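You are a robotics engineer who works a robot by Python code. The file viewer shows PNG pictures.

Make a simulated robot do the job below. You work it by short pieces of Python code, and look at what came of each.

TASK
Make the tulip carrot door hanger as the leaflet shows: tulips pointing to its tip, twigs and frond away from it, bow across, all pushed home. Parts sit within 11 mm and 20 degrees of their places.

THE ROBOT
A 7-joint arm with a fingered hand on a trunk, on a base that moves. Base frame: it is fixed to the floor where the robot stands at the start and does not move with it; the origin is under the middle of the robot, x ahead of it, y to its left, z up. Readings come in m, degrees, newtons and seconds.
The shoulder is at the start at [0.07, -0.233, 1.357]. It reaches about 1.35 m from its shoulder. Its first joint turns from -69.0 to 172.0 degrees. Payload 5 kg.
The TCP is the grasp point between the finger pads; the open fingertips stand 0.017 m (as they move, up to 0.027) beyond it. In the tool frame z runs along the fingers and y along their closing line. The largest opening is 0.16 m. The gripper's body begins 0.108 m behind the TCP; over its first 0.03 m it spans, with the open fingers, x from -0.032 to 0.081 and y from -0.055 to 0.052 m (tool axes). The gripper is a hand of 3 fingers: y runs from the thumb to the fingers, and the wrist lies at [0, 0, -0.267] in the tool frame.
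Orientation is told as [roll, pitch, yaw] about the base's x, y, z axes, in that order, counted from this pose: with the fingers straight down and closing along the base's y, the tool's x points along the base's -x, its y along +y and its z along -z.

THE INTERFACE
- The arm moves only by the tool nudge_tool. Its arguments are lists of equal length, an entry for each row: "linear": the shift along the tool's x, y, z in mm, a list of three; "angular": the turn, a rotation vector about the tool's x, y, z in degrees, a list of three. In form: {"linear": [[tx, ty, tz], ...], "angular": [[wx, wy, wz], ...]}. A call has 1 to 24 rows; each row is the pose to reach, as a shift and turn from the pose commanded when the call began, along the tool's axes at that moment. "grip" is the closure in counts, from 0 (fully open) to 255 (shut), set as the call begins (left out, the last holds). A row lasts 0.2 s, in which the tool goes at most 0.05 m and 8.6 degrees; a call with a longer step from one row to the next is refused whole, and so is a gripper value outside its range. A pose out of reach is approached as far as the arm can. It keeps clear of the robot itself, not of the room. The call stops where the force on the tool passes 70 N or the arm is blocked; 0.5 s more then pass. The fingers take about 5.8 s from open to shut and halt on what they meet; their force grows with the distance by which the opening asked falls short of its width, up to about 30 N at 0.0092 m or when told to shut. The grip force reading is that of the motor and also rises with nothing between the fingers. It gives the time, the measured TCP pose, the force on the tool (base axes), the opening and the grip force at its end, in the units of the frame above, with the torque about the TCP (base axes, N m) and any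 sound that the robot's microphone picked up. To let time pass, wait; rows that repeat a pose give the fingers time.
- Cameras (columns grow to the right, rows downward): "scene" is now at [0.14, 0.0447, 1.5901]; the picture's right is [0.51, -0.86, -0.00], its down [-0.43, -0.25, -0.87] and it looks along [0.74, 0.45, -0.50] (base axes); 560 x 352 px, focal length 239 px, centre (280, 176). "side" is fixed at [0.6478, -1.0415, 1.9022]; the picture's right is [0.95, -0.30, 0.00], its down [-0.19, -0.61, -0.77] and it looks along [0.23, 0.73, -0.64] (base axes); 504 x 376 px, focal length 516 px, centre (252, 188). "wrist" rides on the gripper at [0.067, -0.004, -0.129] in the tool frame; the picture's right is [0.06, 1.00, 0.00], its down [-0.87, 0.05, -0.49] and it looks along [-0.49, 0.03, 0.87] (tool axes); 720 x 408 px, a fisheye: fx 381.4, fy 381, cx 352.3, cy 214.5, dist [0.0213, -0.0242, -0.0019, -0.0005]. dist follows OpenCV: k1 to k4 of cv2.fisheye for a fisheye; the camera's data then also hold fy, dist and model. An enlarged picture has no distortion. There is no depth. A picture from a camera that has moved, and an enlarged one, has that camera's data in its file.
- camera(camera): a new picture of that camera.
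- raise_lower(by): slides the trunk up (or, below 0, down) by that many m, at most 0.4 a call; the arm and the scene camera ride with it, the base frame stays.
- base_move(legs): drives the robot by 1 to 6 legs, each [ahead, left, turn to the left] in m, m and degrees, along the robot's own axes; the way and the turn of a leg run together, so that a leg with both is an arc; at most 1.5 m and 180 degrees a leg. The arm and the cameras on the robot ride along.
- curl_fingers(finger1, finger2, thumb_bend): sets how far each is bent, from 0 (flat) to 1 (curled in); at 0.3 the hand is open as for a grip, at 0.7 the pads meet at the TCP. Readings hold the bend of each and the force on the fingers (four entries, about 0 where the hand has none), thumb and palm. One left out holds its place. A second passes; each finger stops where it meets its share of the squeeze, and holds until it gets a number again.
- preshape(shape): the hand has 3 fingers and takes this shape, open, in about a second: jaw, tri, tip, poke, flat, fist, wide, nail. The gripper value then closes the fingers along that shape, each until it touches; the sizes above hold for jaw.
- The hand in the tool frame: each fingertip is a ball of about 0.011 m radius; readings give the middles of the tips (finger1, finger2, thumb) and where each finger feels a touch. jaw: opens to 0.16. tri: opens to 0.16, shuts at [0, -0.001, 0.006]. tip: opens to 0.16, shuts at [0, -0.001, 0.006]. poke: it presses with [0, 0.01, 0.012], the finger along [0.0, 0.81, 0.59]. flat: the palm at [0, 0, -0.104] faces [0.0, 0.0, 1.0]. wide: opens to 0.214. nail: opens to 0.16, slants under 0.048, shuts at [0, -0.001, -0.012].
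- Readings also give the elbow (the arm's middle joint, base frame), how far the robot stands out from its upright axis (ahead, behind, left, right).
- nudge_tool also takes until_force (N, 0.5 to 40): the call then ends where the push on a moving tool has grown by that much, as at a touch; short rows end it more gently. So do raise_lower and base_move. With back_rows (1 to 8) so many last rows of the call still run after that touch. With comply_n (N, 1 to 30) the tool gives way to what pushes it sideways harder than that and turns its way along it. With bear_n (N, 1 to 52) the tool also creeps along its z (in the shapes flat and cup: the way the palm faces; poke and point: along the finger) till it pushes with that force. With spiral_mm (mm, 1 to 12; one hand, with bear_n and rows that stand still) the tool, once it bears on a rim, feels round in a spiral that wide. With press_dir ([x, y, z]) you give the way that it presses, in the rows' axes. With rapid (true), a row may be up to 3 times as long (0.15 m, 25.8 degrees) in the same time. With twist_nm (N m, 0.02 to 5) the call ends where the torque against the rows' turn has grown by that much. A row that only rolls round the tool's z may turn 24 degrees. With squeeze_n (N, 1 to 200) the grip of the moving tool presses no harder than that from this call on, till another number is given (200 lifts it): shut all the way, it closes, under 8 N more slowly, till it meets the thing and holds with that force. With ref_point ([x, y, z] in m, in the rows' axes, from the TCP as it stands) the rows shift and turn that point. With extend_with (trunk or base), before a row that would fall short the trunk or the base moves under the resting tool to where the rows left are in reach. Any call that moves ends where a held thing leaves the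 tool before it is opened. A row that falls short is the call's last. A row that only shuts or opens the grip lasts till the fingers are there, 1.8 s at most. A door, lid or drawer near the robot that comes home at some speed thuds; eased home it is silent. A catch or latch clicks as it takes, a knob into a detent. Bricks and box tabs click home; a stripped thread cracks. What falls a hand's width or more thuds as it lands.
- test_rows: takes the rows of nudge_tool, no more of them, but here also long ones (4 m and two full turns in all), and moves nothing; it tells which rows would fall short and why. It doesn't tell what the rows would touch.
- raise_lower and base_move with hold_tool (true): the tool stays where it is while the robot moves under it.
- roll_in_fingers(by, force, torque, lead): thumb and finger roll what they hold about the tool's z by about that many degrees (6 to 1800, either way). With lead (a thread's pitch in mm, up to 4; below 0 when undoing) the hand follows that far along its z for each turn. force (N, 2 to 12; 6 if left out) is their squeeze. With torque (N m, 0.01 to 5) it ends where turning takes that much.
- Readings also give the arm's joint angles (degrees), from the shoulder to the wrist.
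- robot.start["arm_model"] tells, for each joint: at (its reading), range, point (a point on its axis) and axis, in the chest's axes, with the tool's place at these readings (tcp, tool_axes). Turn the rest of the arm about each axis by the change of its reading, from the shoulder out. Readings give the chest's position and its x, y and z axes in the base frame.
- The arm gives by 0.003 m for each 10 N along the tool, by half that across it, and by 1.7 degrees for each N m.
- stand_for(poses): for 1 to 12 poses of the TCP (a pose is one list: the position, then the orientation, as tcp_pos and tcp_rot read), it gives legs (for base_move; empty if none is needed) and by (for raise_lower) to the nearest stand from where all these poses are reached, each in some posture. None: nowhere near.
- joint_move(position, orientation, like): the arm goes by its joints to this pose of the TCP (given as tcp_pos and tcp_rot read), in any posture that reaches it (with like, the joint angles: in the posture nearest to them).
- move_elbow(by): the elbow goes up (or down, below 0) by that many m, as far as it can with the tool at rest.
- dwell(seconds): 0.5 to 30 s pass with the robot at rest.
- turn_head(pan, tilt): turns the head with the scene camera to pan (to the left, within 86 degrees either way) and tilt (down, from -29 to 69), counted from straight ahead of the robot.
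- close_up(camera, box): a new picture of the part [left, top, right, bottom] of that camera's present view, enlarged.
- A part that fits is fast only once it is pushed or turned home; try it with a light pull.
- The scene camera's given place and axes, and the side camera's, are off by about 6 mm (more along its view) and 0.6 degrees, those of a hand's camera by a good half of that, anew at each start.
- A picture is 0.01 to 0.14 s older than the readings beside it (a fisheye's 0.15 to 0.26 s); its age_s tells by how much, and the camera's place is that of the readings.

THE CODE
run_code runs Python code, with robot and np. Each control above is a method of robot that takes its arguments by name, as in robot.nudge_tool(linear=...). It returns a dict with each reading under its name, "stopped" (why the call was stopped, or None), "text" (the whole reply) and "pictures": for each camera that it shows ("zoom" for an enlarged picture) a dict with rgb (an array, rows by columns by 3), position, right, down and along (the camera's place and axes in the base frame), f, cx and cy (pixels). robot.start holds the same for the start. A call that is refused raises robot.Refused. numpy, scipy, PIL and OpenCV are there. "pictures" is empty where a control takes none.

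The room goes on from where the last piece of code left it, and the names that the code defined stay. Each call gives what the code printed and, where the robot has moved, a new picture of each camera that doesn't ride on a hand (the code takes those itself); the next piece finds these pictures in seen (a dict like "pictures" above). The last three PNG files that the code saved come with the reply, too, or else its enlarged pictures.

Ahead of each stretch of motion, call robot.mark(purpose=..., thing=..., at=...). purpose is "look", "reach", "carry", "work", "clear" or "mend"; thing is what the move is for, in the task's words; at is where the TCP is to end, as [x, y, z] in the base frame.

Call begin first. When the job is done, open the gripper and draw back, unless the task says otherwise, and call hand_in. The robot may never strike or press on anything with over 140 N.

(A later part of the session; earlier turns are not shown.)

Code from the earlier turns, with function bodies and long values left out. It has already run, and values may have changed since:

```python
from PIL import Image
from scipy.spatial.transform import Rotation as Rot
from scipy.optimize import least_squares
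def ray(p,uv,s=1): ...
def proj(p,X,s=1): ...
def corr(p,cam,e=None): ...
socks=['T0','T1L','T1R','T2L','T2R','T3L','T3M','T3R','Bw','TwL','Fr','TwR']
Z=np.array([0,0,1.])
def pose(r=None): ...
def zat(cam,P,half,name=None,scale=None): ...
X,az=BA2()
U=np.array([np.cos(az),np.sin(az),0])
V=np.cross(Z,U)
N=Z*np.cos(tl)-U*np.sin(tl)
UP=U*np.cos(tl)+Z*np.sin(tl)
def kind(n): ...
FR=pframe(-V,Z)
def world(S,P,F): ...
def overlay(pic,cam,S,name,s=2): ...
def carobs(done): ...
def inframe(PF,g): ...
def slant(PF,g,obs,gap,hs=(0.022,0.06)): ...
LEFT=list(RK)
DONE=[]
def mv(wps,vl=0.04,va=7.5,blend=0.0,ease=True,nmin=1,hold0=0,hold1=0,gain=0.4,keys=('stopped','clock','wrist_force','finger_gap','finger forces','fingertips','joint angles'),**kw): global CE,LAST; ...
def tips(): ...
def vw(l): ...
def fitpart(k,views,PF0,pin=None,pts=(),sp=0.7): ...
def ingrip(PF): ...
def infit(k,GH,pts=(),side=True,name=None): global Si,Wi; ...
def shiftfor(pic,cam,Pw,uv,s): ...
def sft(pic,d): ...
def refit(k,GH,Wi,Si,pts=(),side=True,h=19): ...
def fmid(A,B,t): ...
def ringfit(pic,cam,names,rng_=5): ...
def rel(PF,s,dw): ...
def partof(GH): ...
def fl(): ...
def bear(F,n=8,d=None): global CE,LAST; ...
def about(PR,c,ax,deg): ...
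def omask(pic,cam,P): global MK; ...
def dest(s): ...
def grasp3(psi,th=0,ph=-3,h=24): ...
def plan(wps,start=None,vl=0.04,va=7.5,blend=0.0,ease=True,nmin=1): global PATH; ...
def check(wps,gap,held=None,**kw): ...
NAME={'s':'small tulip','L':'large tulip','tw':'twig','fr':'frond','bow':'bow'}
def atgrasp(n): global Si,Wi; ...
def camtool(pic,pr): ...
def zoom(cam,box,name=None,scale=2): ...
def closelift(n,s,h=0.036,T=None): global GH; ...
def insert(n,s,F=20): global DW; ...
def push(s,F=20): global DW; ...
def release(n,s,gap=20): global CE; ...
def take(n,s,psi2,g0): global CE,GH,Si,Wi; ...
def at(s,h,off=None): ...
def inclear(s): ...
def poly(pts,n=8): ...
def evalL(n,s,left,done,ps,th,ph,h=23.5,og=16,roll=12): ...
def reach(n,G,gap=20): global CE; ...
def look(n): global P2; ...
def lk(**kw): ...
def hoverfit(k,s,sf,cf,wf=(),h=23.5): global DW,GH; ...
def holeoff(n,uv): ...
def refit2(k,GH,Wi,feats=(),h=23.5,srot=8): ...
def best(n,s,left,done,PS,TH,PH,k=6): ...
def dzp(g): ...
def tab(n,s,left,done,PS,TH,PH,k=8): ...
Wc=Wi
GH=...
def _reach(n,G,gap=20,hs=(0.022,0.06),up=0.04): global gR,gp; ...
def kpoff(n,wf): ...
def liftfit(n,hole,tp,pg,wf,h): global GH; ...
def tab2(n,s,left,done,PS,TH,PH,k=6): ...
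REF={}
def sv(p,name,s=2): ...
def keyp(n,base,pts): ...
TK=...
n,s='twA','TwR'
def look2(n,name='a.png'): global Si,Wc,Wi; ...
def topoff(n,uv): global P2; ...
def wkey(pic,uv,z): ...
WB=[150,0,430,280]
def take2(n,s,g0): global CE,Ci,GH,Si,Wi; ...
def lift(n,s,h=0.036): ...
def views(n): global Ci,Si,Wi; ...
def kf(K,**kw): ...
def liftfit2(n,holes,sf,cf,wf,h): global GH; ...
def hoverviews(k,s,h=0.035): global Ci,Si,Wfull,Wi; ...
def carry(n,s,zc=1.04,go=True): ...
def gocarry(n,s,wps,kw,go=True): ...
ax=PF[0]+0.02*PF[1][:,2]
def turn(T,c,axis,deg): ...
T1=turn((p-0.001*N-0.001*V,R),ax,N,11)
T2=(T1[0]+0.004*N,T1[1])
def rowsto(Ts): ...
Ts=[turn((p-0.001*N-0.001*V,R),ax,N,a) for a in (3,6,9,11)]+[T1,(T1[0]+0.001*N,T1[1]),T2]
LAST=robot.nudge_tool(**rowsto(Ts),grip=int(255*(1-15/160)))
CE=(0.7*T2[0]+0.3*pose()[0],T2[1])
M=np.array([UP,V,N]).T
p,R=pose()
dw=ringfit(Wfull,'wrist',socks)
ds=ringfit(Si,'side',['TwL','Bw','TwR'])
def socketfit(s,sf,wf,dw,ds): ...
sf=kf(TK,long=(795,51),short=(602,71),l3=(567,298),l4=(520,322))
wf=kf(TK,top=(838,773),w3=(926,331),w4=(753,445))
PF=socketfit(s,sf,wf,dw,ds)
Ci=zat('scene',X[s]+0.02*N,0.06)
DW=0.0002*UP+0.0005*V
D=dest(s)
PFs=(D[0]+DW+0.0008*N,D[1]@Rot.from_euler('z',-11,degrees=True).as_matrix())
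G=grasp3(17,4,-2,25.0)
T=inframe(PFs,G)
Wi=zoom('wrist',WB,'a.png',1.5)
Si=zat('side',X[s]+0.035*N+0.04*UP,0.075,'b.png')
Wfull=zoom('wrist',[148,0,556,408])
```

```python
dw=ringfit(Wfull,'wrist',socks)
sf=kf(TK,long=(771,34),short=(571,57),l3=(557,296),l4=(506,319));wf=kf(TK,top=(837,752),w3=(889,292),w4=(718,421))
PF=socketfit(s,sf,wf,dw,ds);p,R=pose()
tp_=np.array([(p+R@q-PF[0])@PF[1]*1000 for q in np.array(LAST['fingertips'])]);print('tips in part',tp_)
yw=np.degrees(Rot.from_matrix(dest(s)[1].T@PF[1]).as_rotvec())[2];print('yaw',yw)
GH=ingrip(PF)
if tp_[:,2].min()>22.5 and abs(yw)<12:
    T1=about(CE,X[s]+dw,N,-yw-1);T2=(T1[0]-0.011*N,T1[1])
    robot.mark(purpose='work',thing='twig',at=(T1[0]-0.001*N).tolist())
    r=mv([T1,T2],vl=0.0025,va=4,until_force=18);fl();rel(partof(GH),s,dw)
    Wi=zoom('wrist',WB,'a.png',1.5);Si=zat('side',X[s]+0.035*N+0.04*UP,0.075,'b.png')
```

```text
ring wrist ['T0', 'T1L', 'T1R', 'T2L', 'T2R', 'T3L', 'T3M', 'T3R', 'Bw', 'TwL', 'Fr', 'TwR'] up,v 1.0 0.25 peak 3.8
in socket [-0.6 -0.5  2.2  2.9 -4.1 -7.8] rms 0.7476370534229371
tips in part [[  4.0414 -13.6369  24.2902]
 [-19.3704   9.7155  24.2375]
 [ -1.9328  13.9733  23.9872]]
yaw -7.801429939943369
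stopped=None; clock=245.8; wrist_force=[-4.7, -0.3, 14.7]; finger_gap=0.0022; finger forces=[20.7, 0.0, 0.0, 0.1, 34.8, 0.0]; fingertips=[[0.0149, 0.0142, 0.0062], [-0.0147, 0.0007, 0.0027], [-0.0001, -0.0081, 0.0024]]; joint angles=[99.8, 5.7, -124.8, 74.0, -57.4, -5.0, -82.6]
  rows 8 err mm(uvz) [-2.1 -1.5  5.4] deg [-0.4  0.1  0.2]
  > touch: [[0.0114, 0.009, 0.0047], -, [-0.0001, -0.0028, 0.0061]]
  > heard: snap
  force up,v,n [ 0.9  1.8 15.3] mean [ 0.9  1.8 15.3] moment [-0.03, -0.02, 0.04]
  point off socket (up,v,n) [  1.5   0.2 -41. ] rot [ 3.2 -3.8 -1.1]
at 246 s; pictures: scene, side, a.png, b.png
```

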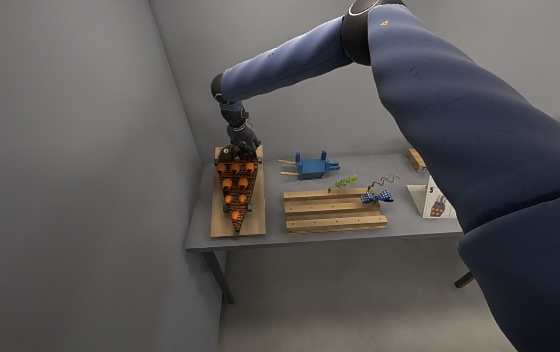

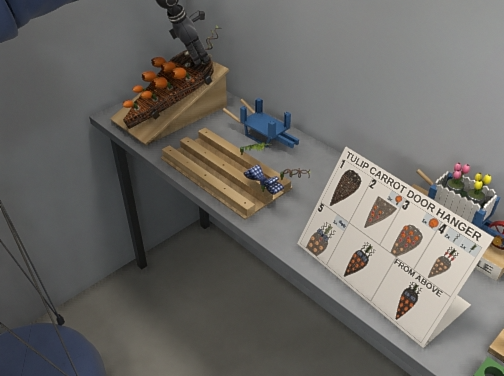

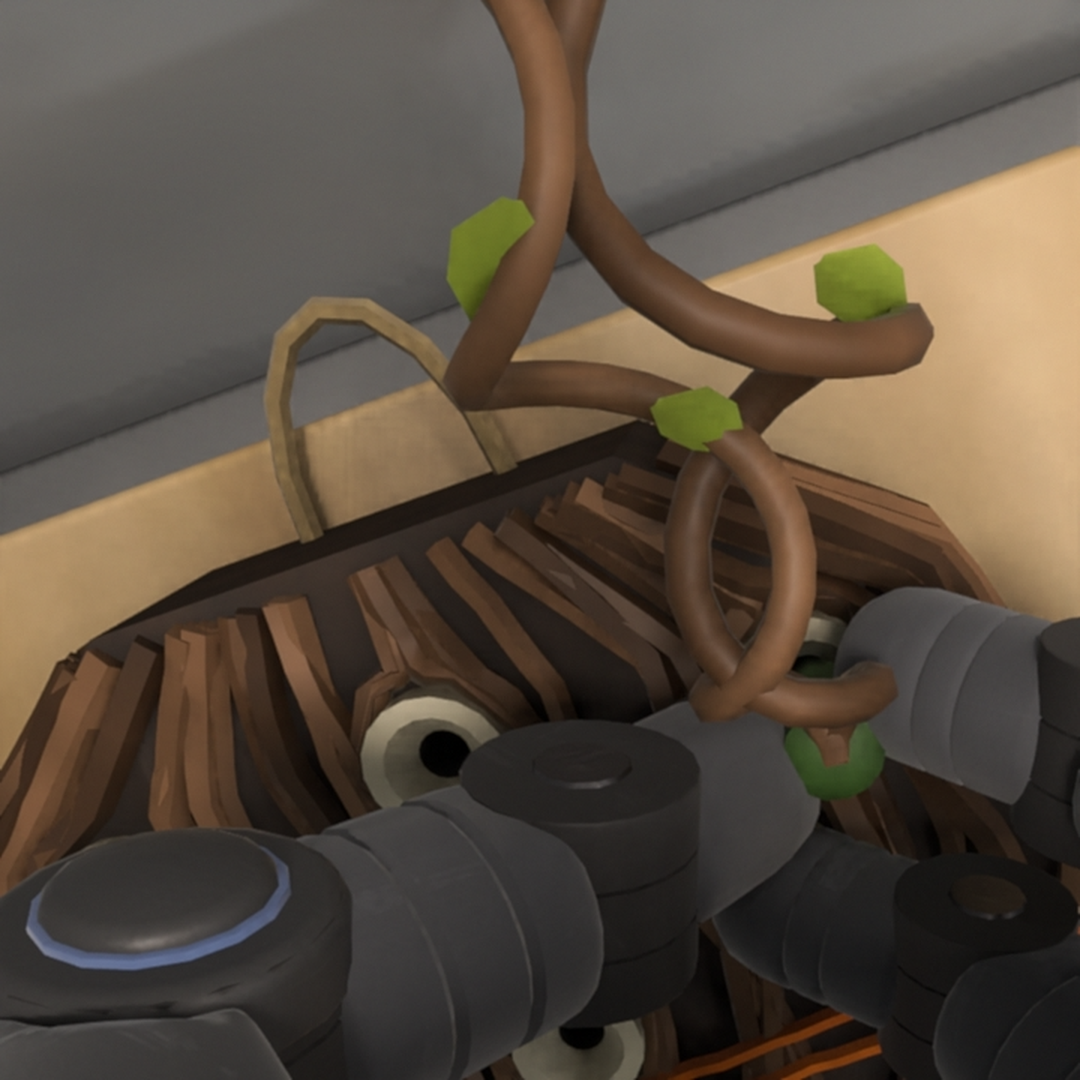

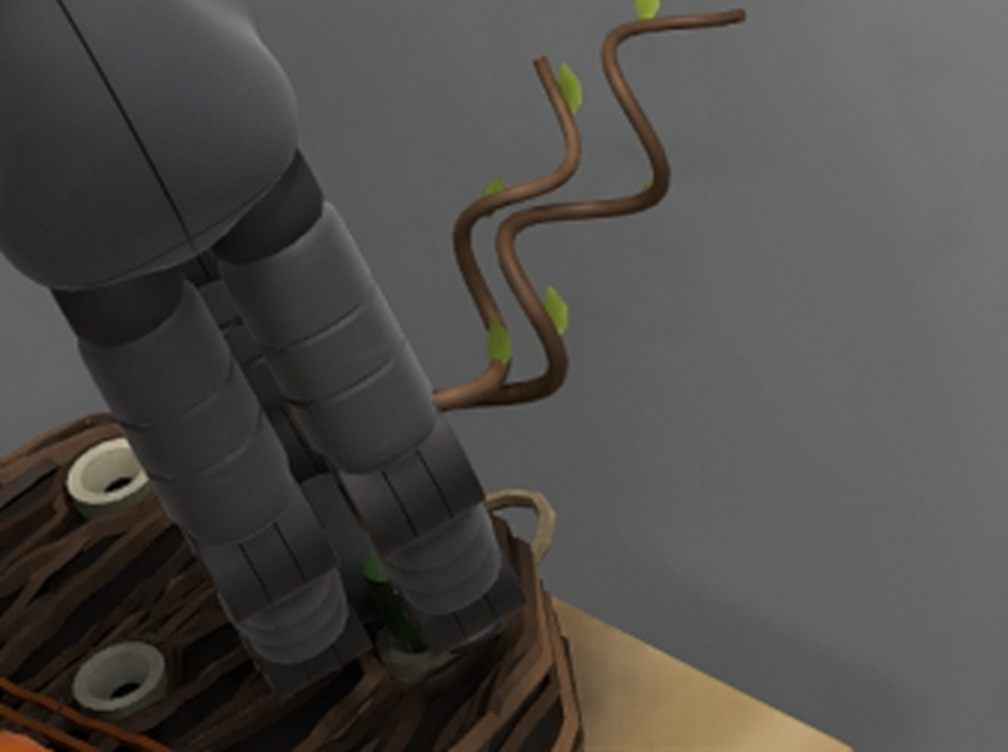

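```python
def release2(n,s,gap,cmd,unl):
    """cmd: truly commanded pose; unl: metres to ease off"""
    global CE,LAST,Sa,Sb
    DONE.append((n,s));D=dest(s);PFd=(D[0]+DW,D[1]);CE=cmd
    p,R=cmd[0]+unl*N,cmd[1];g=(D[1].T@(p-PFd[0]),D[1].T@R,1)
    o=slant(PFd,g,carobs(DONE)+np.append(DW*1000,0),gap)
    robot.mark(purpose='clear',thing=NAME[kind(n)],at=(p+o[1]).tolist())
    c=X[s]+0.04*N+(0.04*UP if n!='bow' else 0);Sa=zat('side',c,0.08)
    pts=[p-0.4*unl*N,p,p,p,p,p+0.001*N,p+0.12*o[0]+0.001*N,p+0.35*o[0],p+0.65*o[0],p+o[0]+0.05*(o[1]-o[0]),p+o[0]+0.55*(o[1]-o[0]),p+o[1]]
    LAST=robot.nudge_tool(**rowsto([(q,R) for q in pts]),grip=int(255*(1-gap/160)));print([l for l in LAST['text'].split('\n') if l.startswith(('heard','stop','wrist_f','finger_g','touch'))])
    CE=(0.6*pts[-1]+0.4*pose()[0],R)
    Sb=zat('side',c,0.08,'b.png')
    Image.fromarray(np.hstack([Sa['rgb'],Sb['rgb']]).astype(np.uint8)).resize((1512,564),Image.LANCZOS).save('c.png')
    return 'pop' not in LAST['text']
print(release2(n,s,18,T2,0.0065))
_=zoom('wrist',[148,0,556,408],'a.png',1.5)
```

```text
slant [[-31.0, -13.0, 22.0], [-31.0, -13.0, 60.0]] clear [2.6, 4.6, 21.3]
['wrist_force: [0.3, -0.1, 0.3]', 'finger_gap: 0.0177']
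True
at 249 s; pictures: scene, side, b.png, c.png, a.png
```

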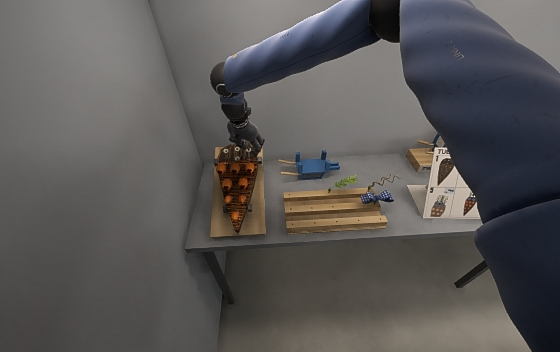

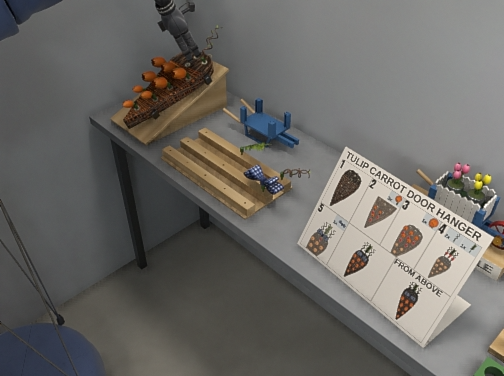

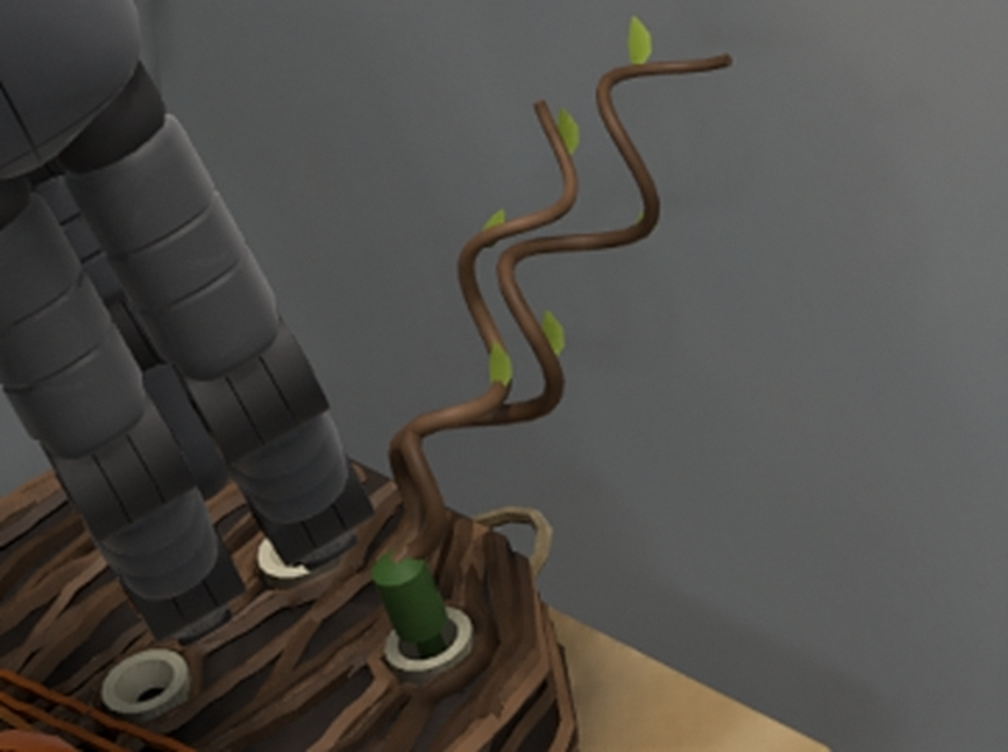

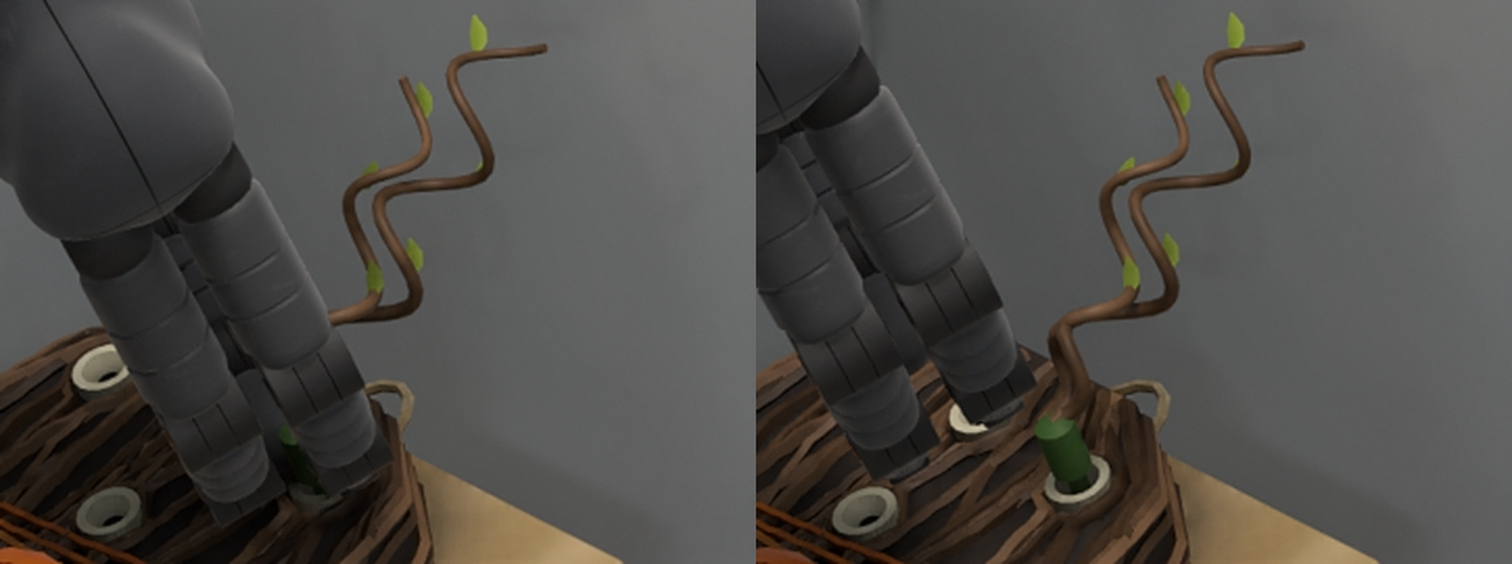

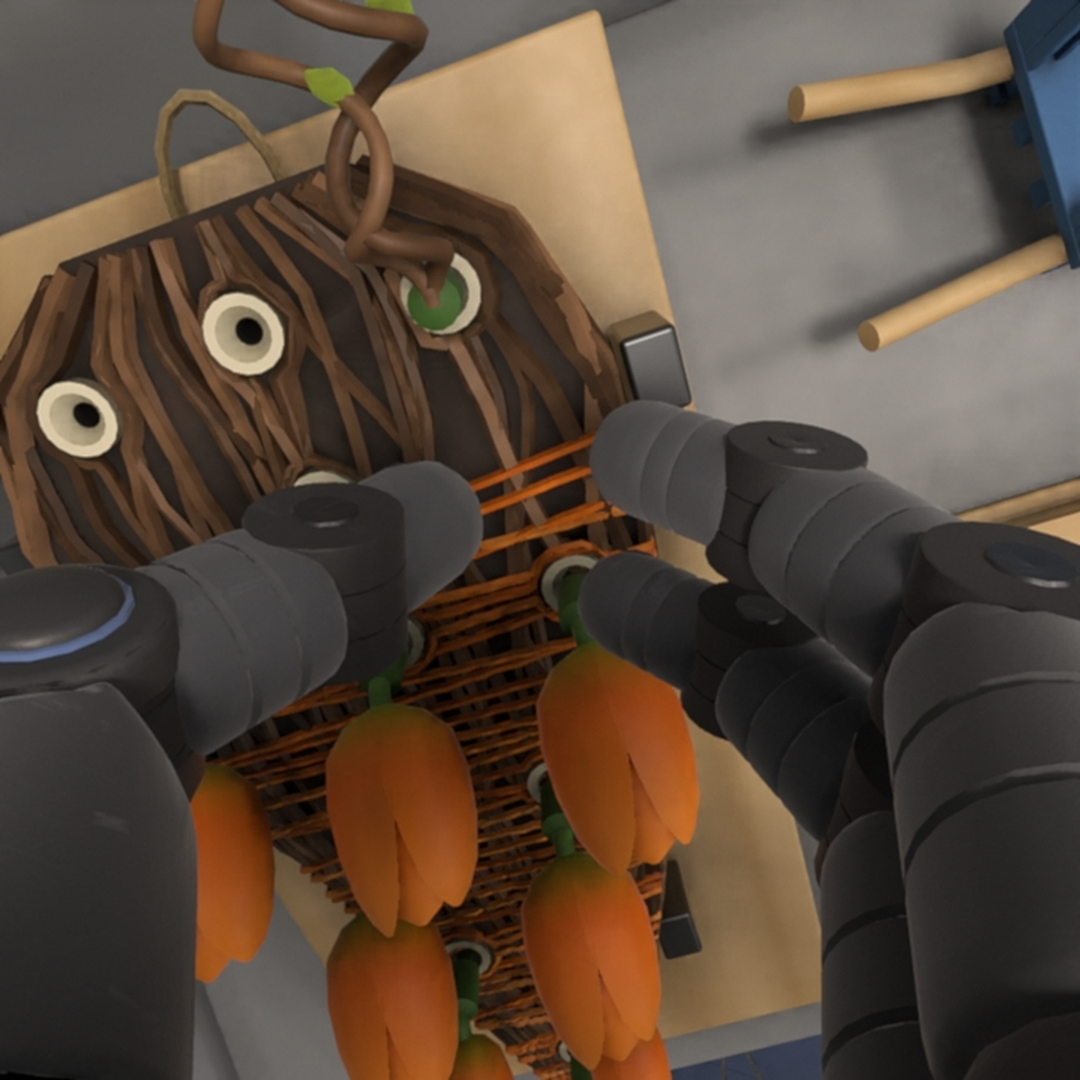

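```python
Wi=_;Si=Sb;dw=ringfit(Wi,'wrist',socks)
PF=socketfit(s,kf(TK,long=(729,61),short=(540,104),top=(398,572),l3=(549,311),l4=(497,343)),kf(TK,top=(434,307),w4=(329,85)),dw,ds)
sv(REF['fr'][0],'a.png');sv(REF['fr'][1],'b.png')
```

```text
ring wrist ['T0', 'T1L', 'T1R', 'T2L', 'T2R', 'T3L', 'T3M', 'T3R', 'Bw', 'TwL', 'Fr', 'TwR'] up,v 1.75 0.5 peak 6.1
in socket [-0.  -0.  -0.8  0.  -0.6  0.4] rms 0.3881220633128478
at 249 s; pictures: a.png, b.png
```

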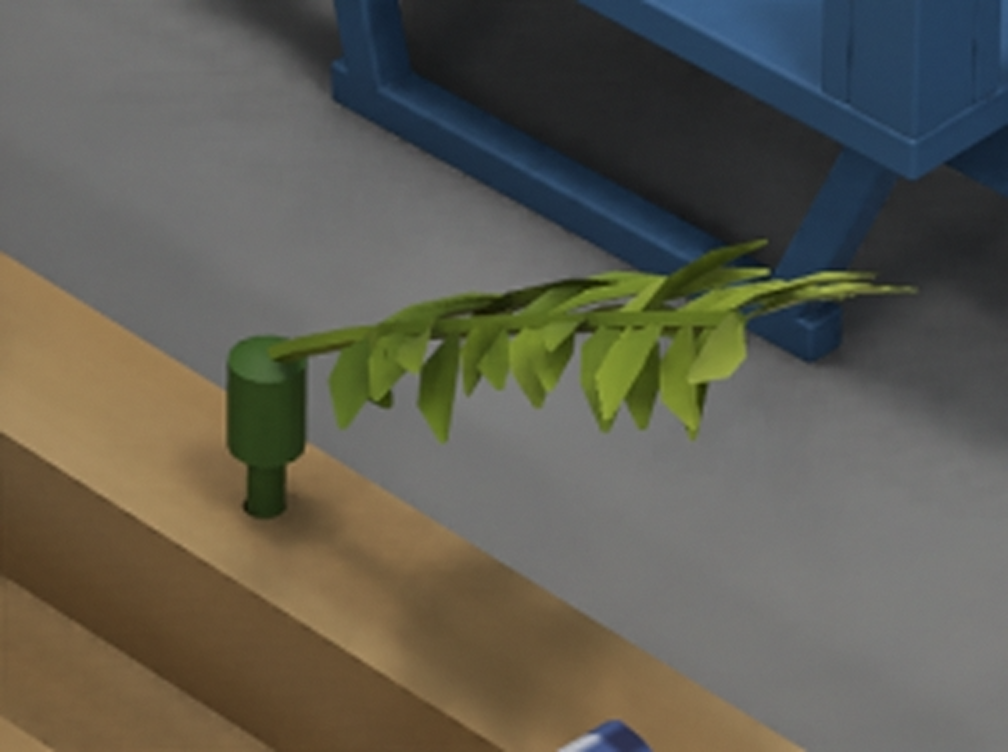

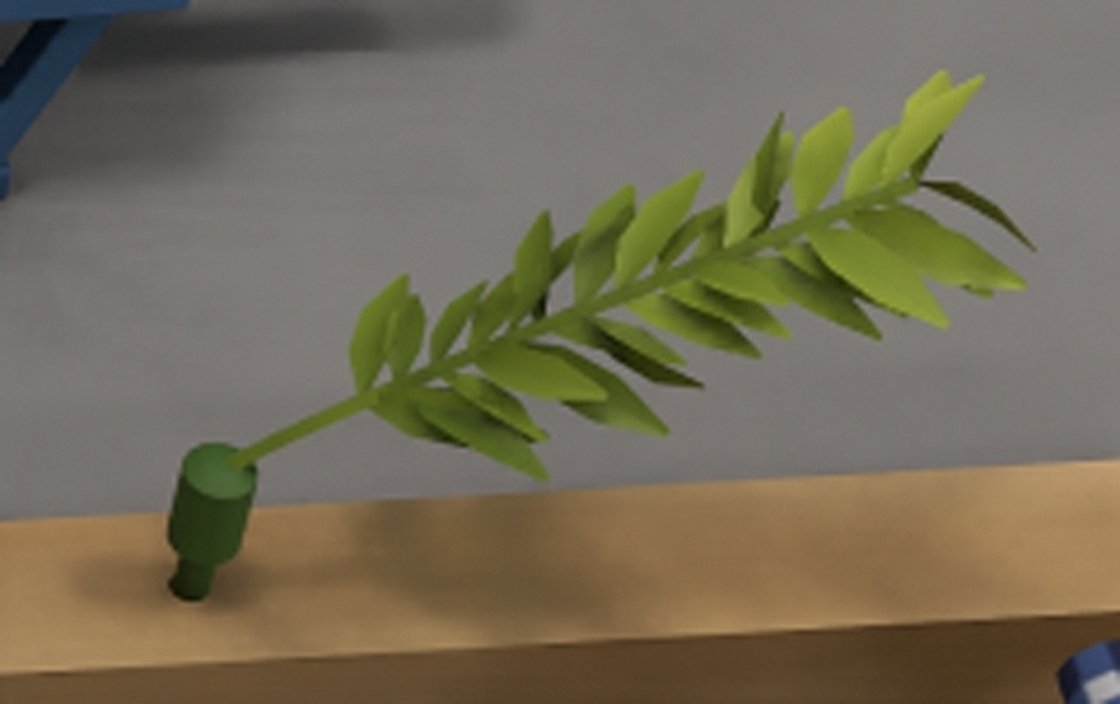

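```python
FK=keyp('fr',((264,507),(188,588)),dict(top=((266,360),(219,470)),far=((917,290),(985,74)),end=((745,318),(920,183)),A=((345,431),(549,482)),B=((446,444),(669,436)),C=((767,241),(782,110)),D=((694,441),(1027,288))))
n,s='fr','Fr'
G=grasp3(27,5,-2,25.5);HG=25.5
print(evalL(n,s,['twB','bow'],DONE,27,5,-2,h=25.5,roll=5))
def look2(n):
    global Wi,Si,Wc
    Wc=zat('wrist',X[n]+0.02*Z,0.035,'c.png');Wi=zoom('wrist',WB,'a.png',1.5);Si=zat('side',X[n]+0.04*Z-0.03*V,0.07,'b.png')
    print('top',proj(corr(Wc,'wrist'),X[n]+0.028*Z,1.5),'hole',proj(corr(Wc,'wrist'),X[n],1.5))
RUP=0.025
if reach(n,G,19): look2(n)
```

```text
top [ 1.1  0.  28.2] [0.2, 0.2]
far [116.3  19.8  89.8] [0.2, 0.2]
end [101.2   0.4  86.7] [0.3, 0.3]
A [ 44.3 -24.3  49.7] [0.0, 0.0]
B [ 62.6 -21.4  55.6] [0.0, 0.0]
C [86.  20.3 83. ] [0.1, 0.1]
D [112.6 -20.2  82.7] [0.8, 0.8]
[  1.5 109.2   9.3]
  slant [[-31.0, -9.0, 22.0], [-31.0, -9.0, 60.0]] clear [2.9, 5.3, 23.5]
  path clearance [34, 42, 54, 68, 83, 94, 106, 121, 138, 156, 156, 134, 111, 80, 51, 32, 19, 11, 7, 5, 3] every row is in reach
stopped=None; clock=253.2; wrist_force=[-0.7, 0.0, 0.4]; finger_gap=0.0177; finger forces=[0.0, 0.0, 0.0, 0.1, 0.0, 0.0]; fingertips=[[0.0147, 0.0188, 0.006], [-0.0155, 0.0197, 0.0059], [-0.0001, -0.0222, 0.0045]]; joint angles=[88.9, 34.6, -118.4, 79.8, -66.7, 4.7, -12.0]
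  rows 21 err mm(uvz) [-1.2 -0.6  0.7] deg [-0.1  0.2  0.1]
top [529.6059 573.0204] hole [512.667  450.9521]
at 253 s; pictures: scene, side, c.png, a.png, b.png
```

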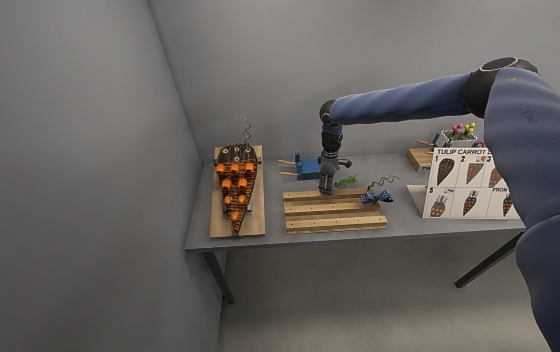

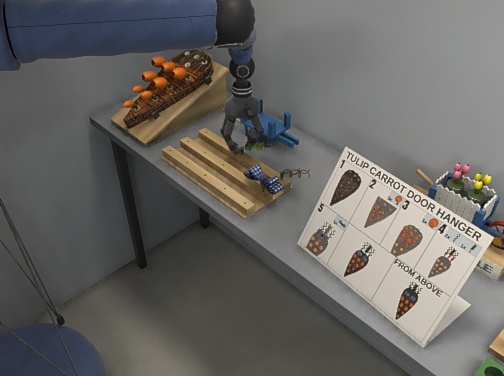

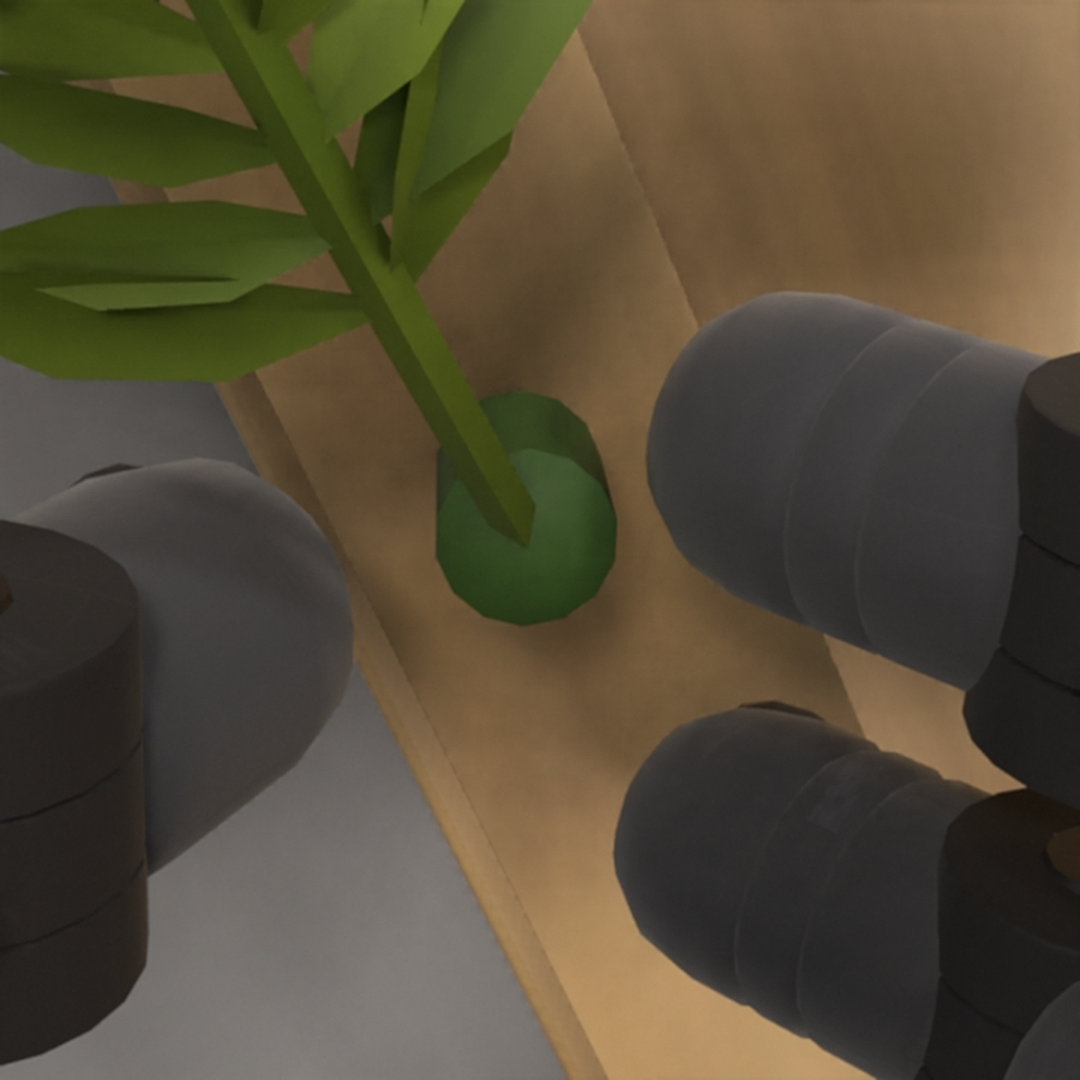

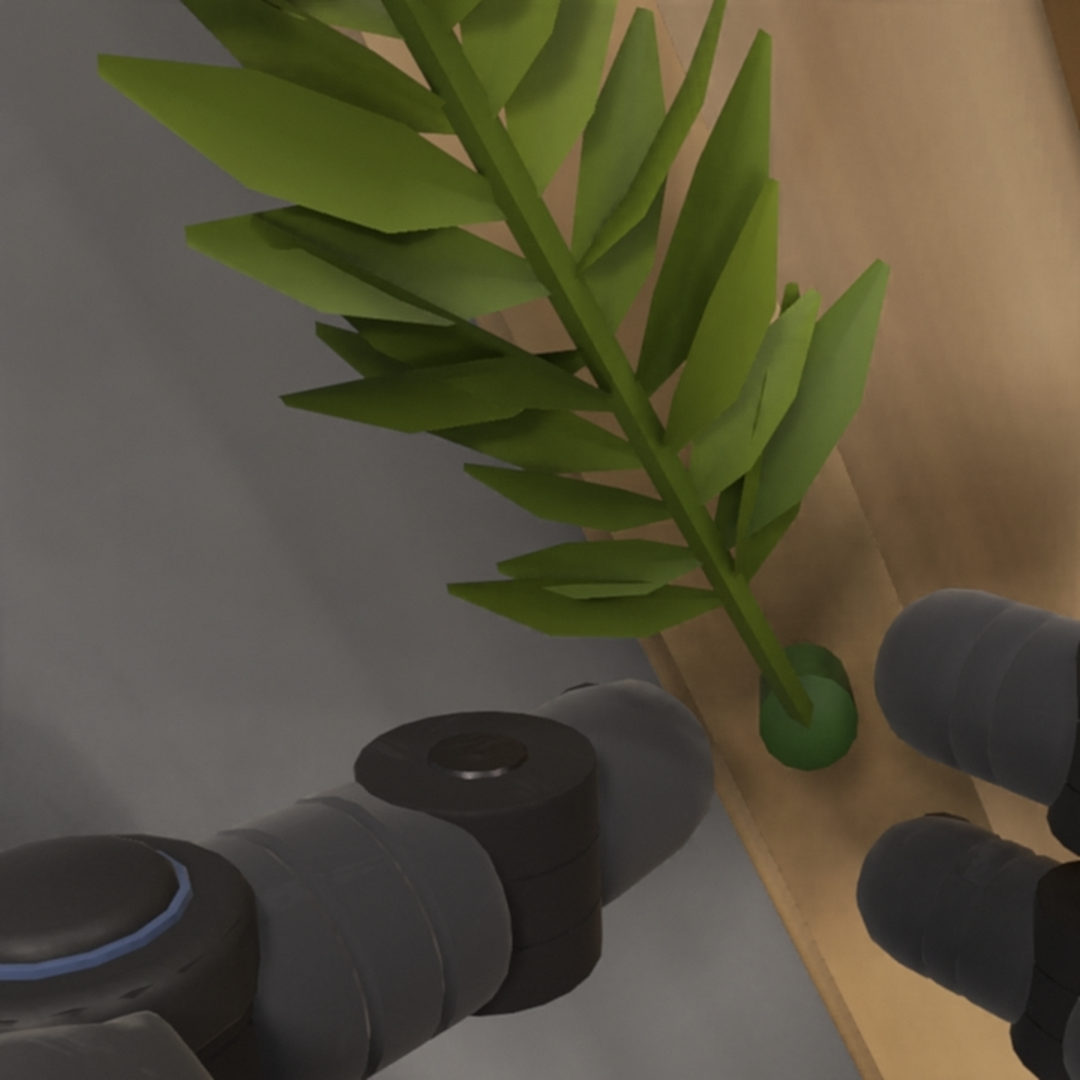

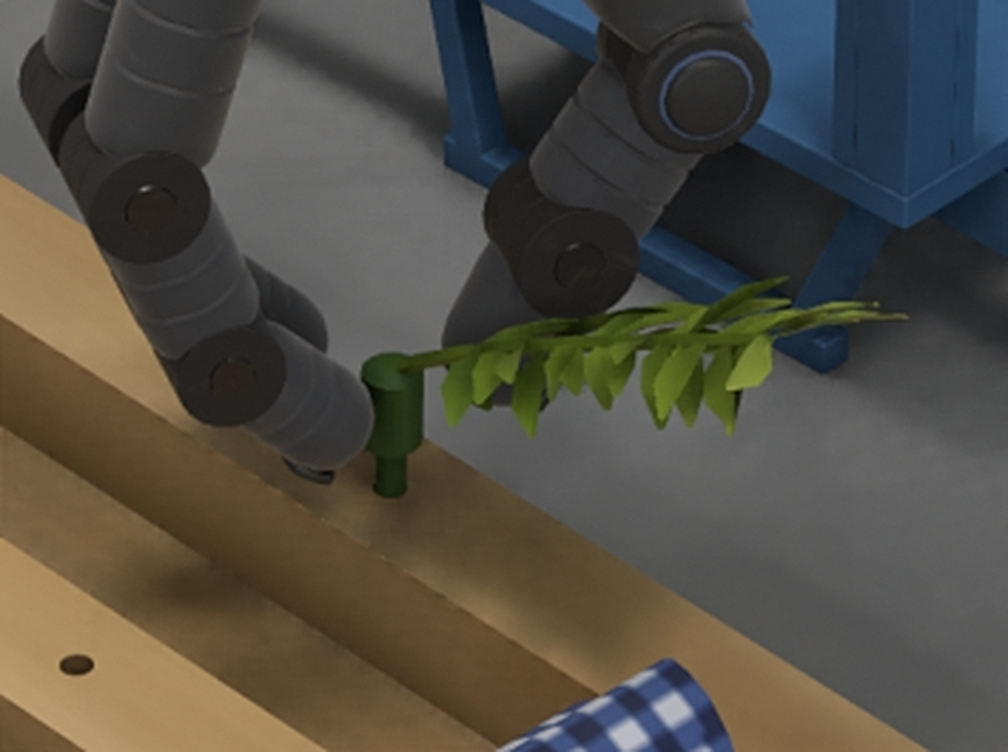

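```python
topoff(n,(526,537));FK['top']=[0,0,28]
wf=kf(FK,top=(808,722),A=(882,261),B=(763,31))
def f(x):
    F=FR@Rot.from_euler('z',x[3],degrees=True).as_matrix()
    return np.concatenate([np.cross(X[n]+(x[0]*U+x[1]*V+x[2]*Z)/1000+F@np.array(q)/1000-ray(corr(Wi,'wrist'),uv,1.5)[0],ray(corr(Wi,'wrist'),uv,1.5)[1])*1000 for uv,q in wf])
r=least_squares(f,np.zeros(4));print(r.x,np.abs(r.fun).max())
Sx=zat('side',X[n]+0.025*Z,0.05);Cx=zat('scene',X[n]+0.025*Z,0.05)
mk=[world(np.array([[0,0,0,3.]]),X[n],FR),world(np.array([[0,0,28,6.]]),X[n],FR)]
overlay(Sx,'side',tips()+mk,'b.png',2);overlay(Cx,'scene',tips()+mk+[world(np.array([[0,0,0,3.]]),X['L4'],FR)],'c.png',2)
```

```text
offset [-0.8 -2.3  0. ] to go [ 0.5 -1.8 -0.7]
[-0.3507 -0.8514 -4.4523 -0.6675] 0.3220293816569592
at 253 s; pictures: b.png, c.png
```

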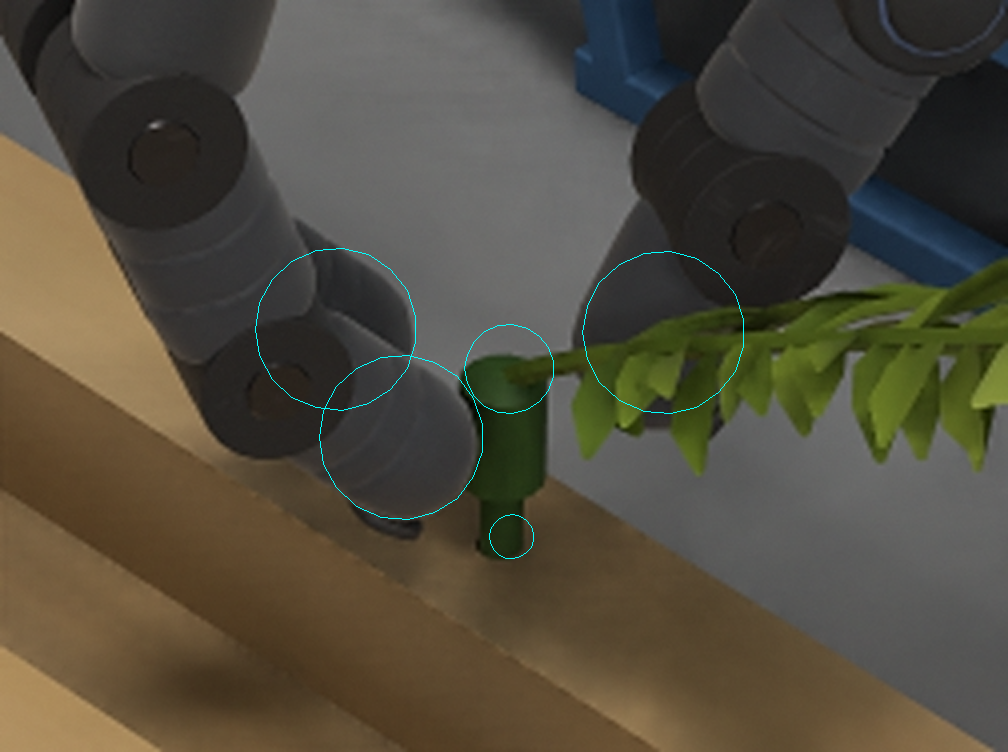

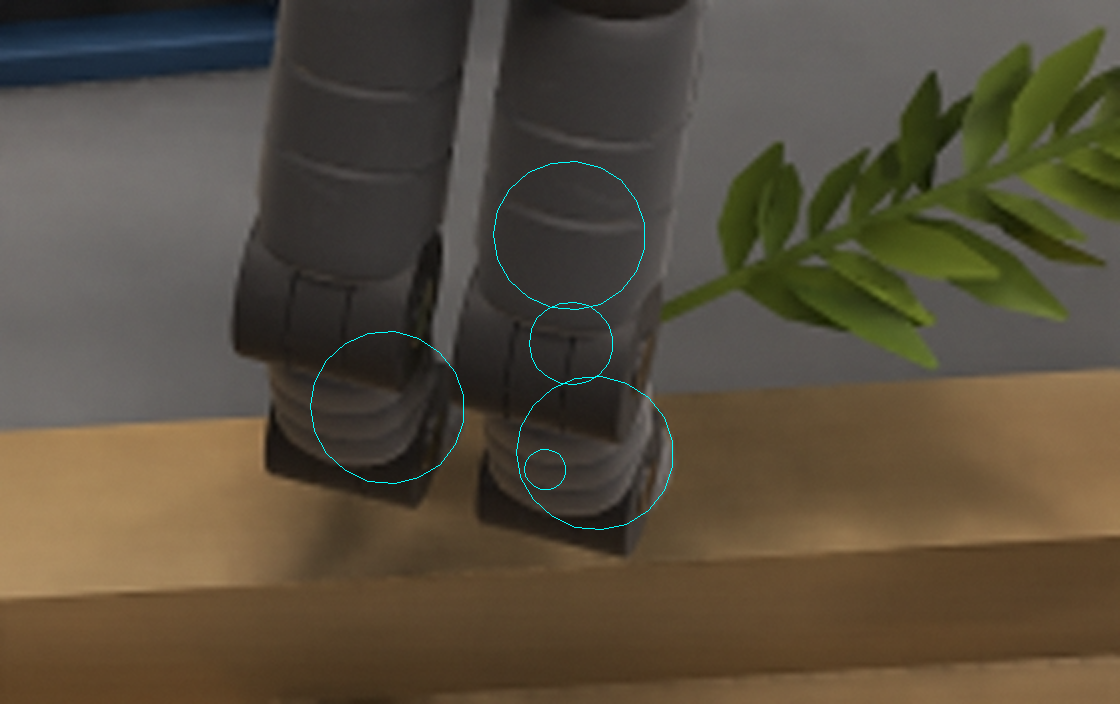

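```python
P2=X[n]-0.0007*U-0.0017*V+0.0002*Z
FK['E']=wkey(Wi,(448,589),45);FK['F']=wkey(Wi,(99,64),70)
def take3(n,s,g0):
    global CE,GH
    CE=(0.2*CE[0]+0.8*pose()[0],CE[1]);GH=g0
    r=mv([inframe((P2,FR),G)],hold1=4,grip=255,gain=0.0);ff=r['finger forces'];ok=False
    if min(ff[0],ff[4])>5 and ff[1]<1 and r['fingertips'][0][1]>0.010: ok=lift(n,s)
    else: print('grip doubtful')
    views(n);return ok
print(take3(n,s,grasp3(35,5,-4,23.5)))
```

```text
stopped=None; clock=254.7; wrist_force=[0.1, -0.6, -0.3]; finger_gap=0.0018; finger forces=[16.6, 0.0, 0.1, 0.0, 23.7, 0.0]; fingertips=[[0.0148, 0.0146, 0.0057], [-0.0151, 0.0014, 0.0017], [0.0004, -0.0074, 0.0032]]; joint angles=[88.9, 34.6, -118.4, 79.8, -66.7, 4.7, -12.1]
  rows 5 err mm(uvz) [-0.1 -0.4 -1.4] deg [-0.1  0.3  0.1]
  > mean force: [-0.08, -0.21, 0.24]
  > touch: [[0.009, 0.0087, 0.005], -, [0.0009, -0.0011, 0.002]]
stopped=None; clock=256.8; wrist_force=[-0.2, -0.1, -0.3]; finger_gap=0.0016; finger forces=[17.6, 0.0, 0.0, 0.0, 24.9, 0.0]; fingertips=[[0.0148, 0.0146, 0.0057], [-0.0151, 0.0014, 0.0017], [0.0001, -0.0091, 0.0029]]; joint angles=[91.1, 35.7, -117.4, 81.8, -69.0, 5.2, -11.6]
  rows 9 err mm(uvz) [ 0.4 -0.2 -2.4] deg [-0.   0.1  0.2]
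  > touch: [[0.0083, 0.0092, 0.0045], -, [0.001, -0.0005, 0.0035]]
True
at 257 s; pictures: scene, side, a.png, b.png, c.png
```

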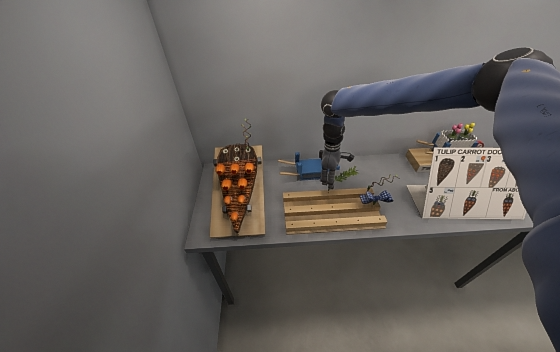

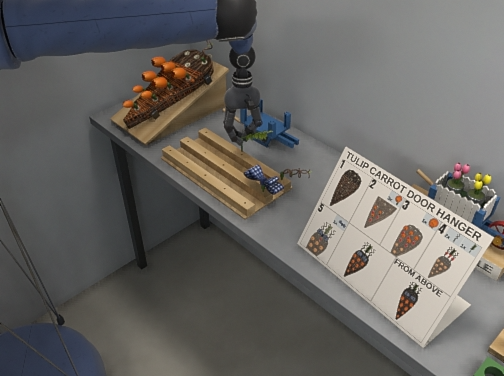

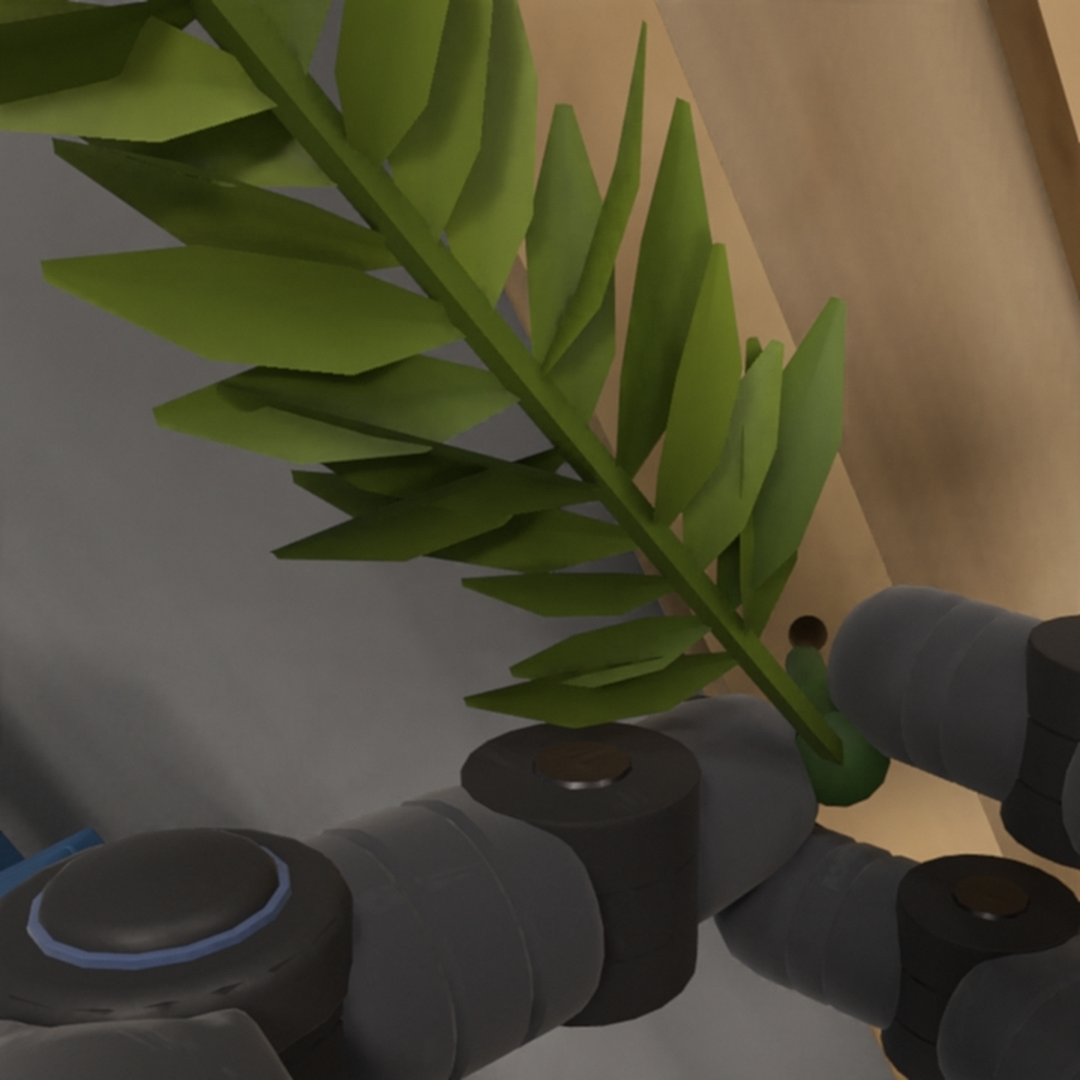

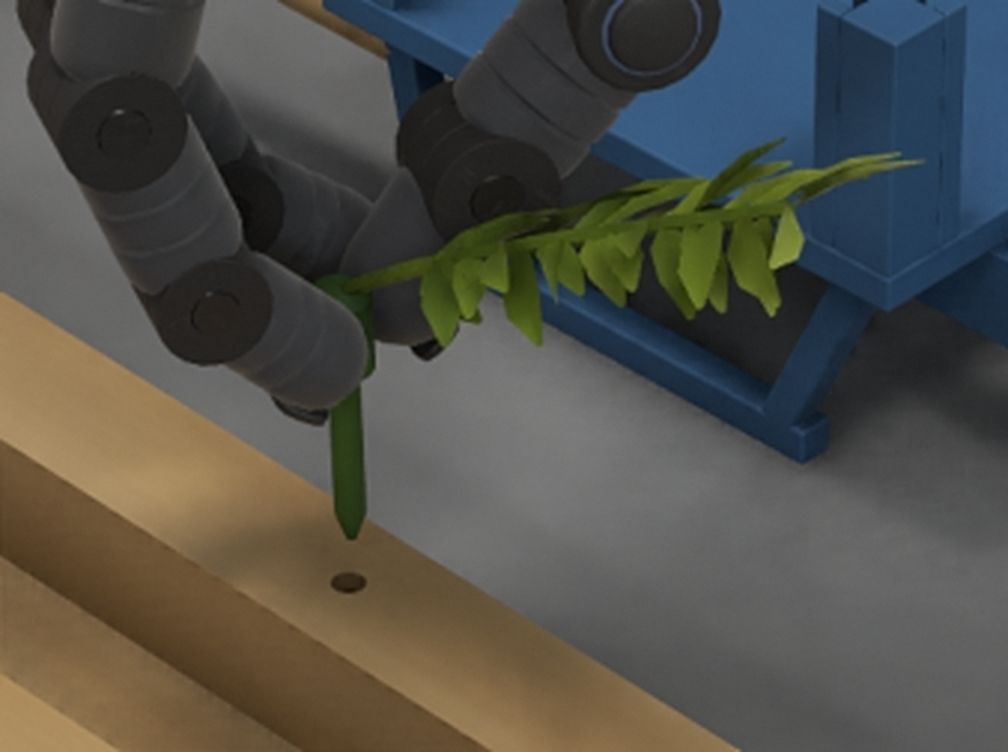

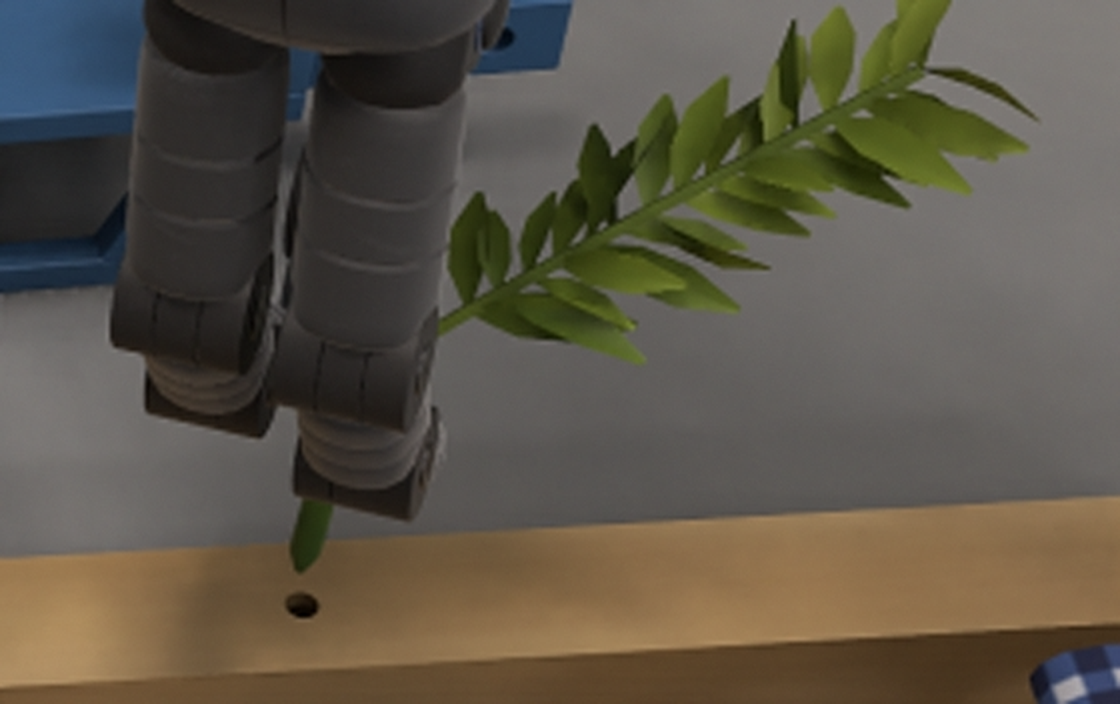

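```python
t=liftfit2(n,((348,582),(302,605)),kf(FK,tp=(351,539),peg=(346,410),far=(923,162),A=(446,349),B=(541,347),C=(786,140)),kf(FK,tp=(301,573),A=(647,364),B=(740,313),C=(795,18),end=(925,70)),kf(FK,top=(840,758),A=(838,298),B=(683,100)),23)
LEFT.remove(n);DW=0.0013*UP+0.0004*V;YAW=0;CARRYUP=0.01;MINC=8
if np.abs(t[:2]).max()<8: print(carry(n,s,1.09))
```

```text
fit [-4.1 -0.4 -1.2  2.4  0.5  1.9 -1.6  2.8 -1.3 -1.5 -0.1 -0.2] rms 0.76 tips [[2.6, -14.1, 25.9], [5.1, 13.8, 24.6]] psi,th,ph [36.8  6.8 -5.7]
tilt [ 4.007  -0.4529  9.9378]
  path clearance [101, 124, 148, 181, 216, 202, 171, 138, 108, 83, 58, 28, 20, 26, 23, 15] every row is in reach
  max u 1253 rows 16
stopped=None; clock=260.7; wrist_force=[-0.2, 0.6, 0.3]; finger_gap=0.0009; finger forces=[18.0, 0.1, 0.0, 0.0, 24.9, 0.1]; fingertips=[[0.0156, 0.0124, 0.0064], [-0.0151, 0.0014, 0.0017], [0.0001, -0.0091, 0.0029]]; joint angles=[103.2, -1.8, -124.8, 69.0, -64.8, 0.9, -64.5]
  rows 17 err mm(uvz) [ 1.  -1.   0.1] deg [ 0.1 -0.1  0.1]
  > touch: [[0.0085, 0.009, 0.0055], -, [0.0007, -0.0022, 0.0042]]
True
at 261 s; pictures: scene, side, a.png, b.png, c.png
```

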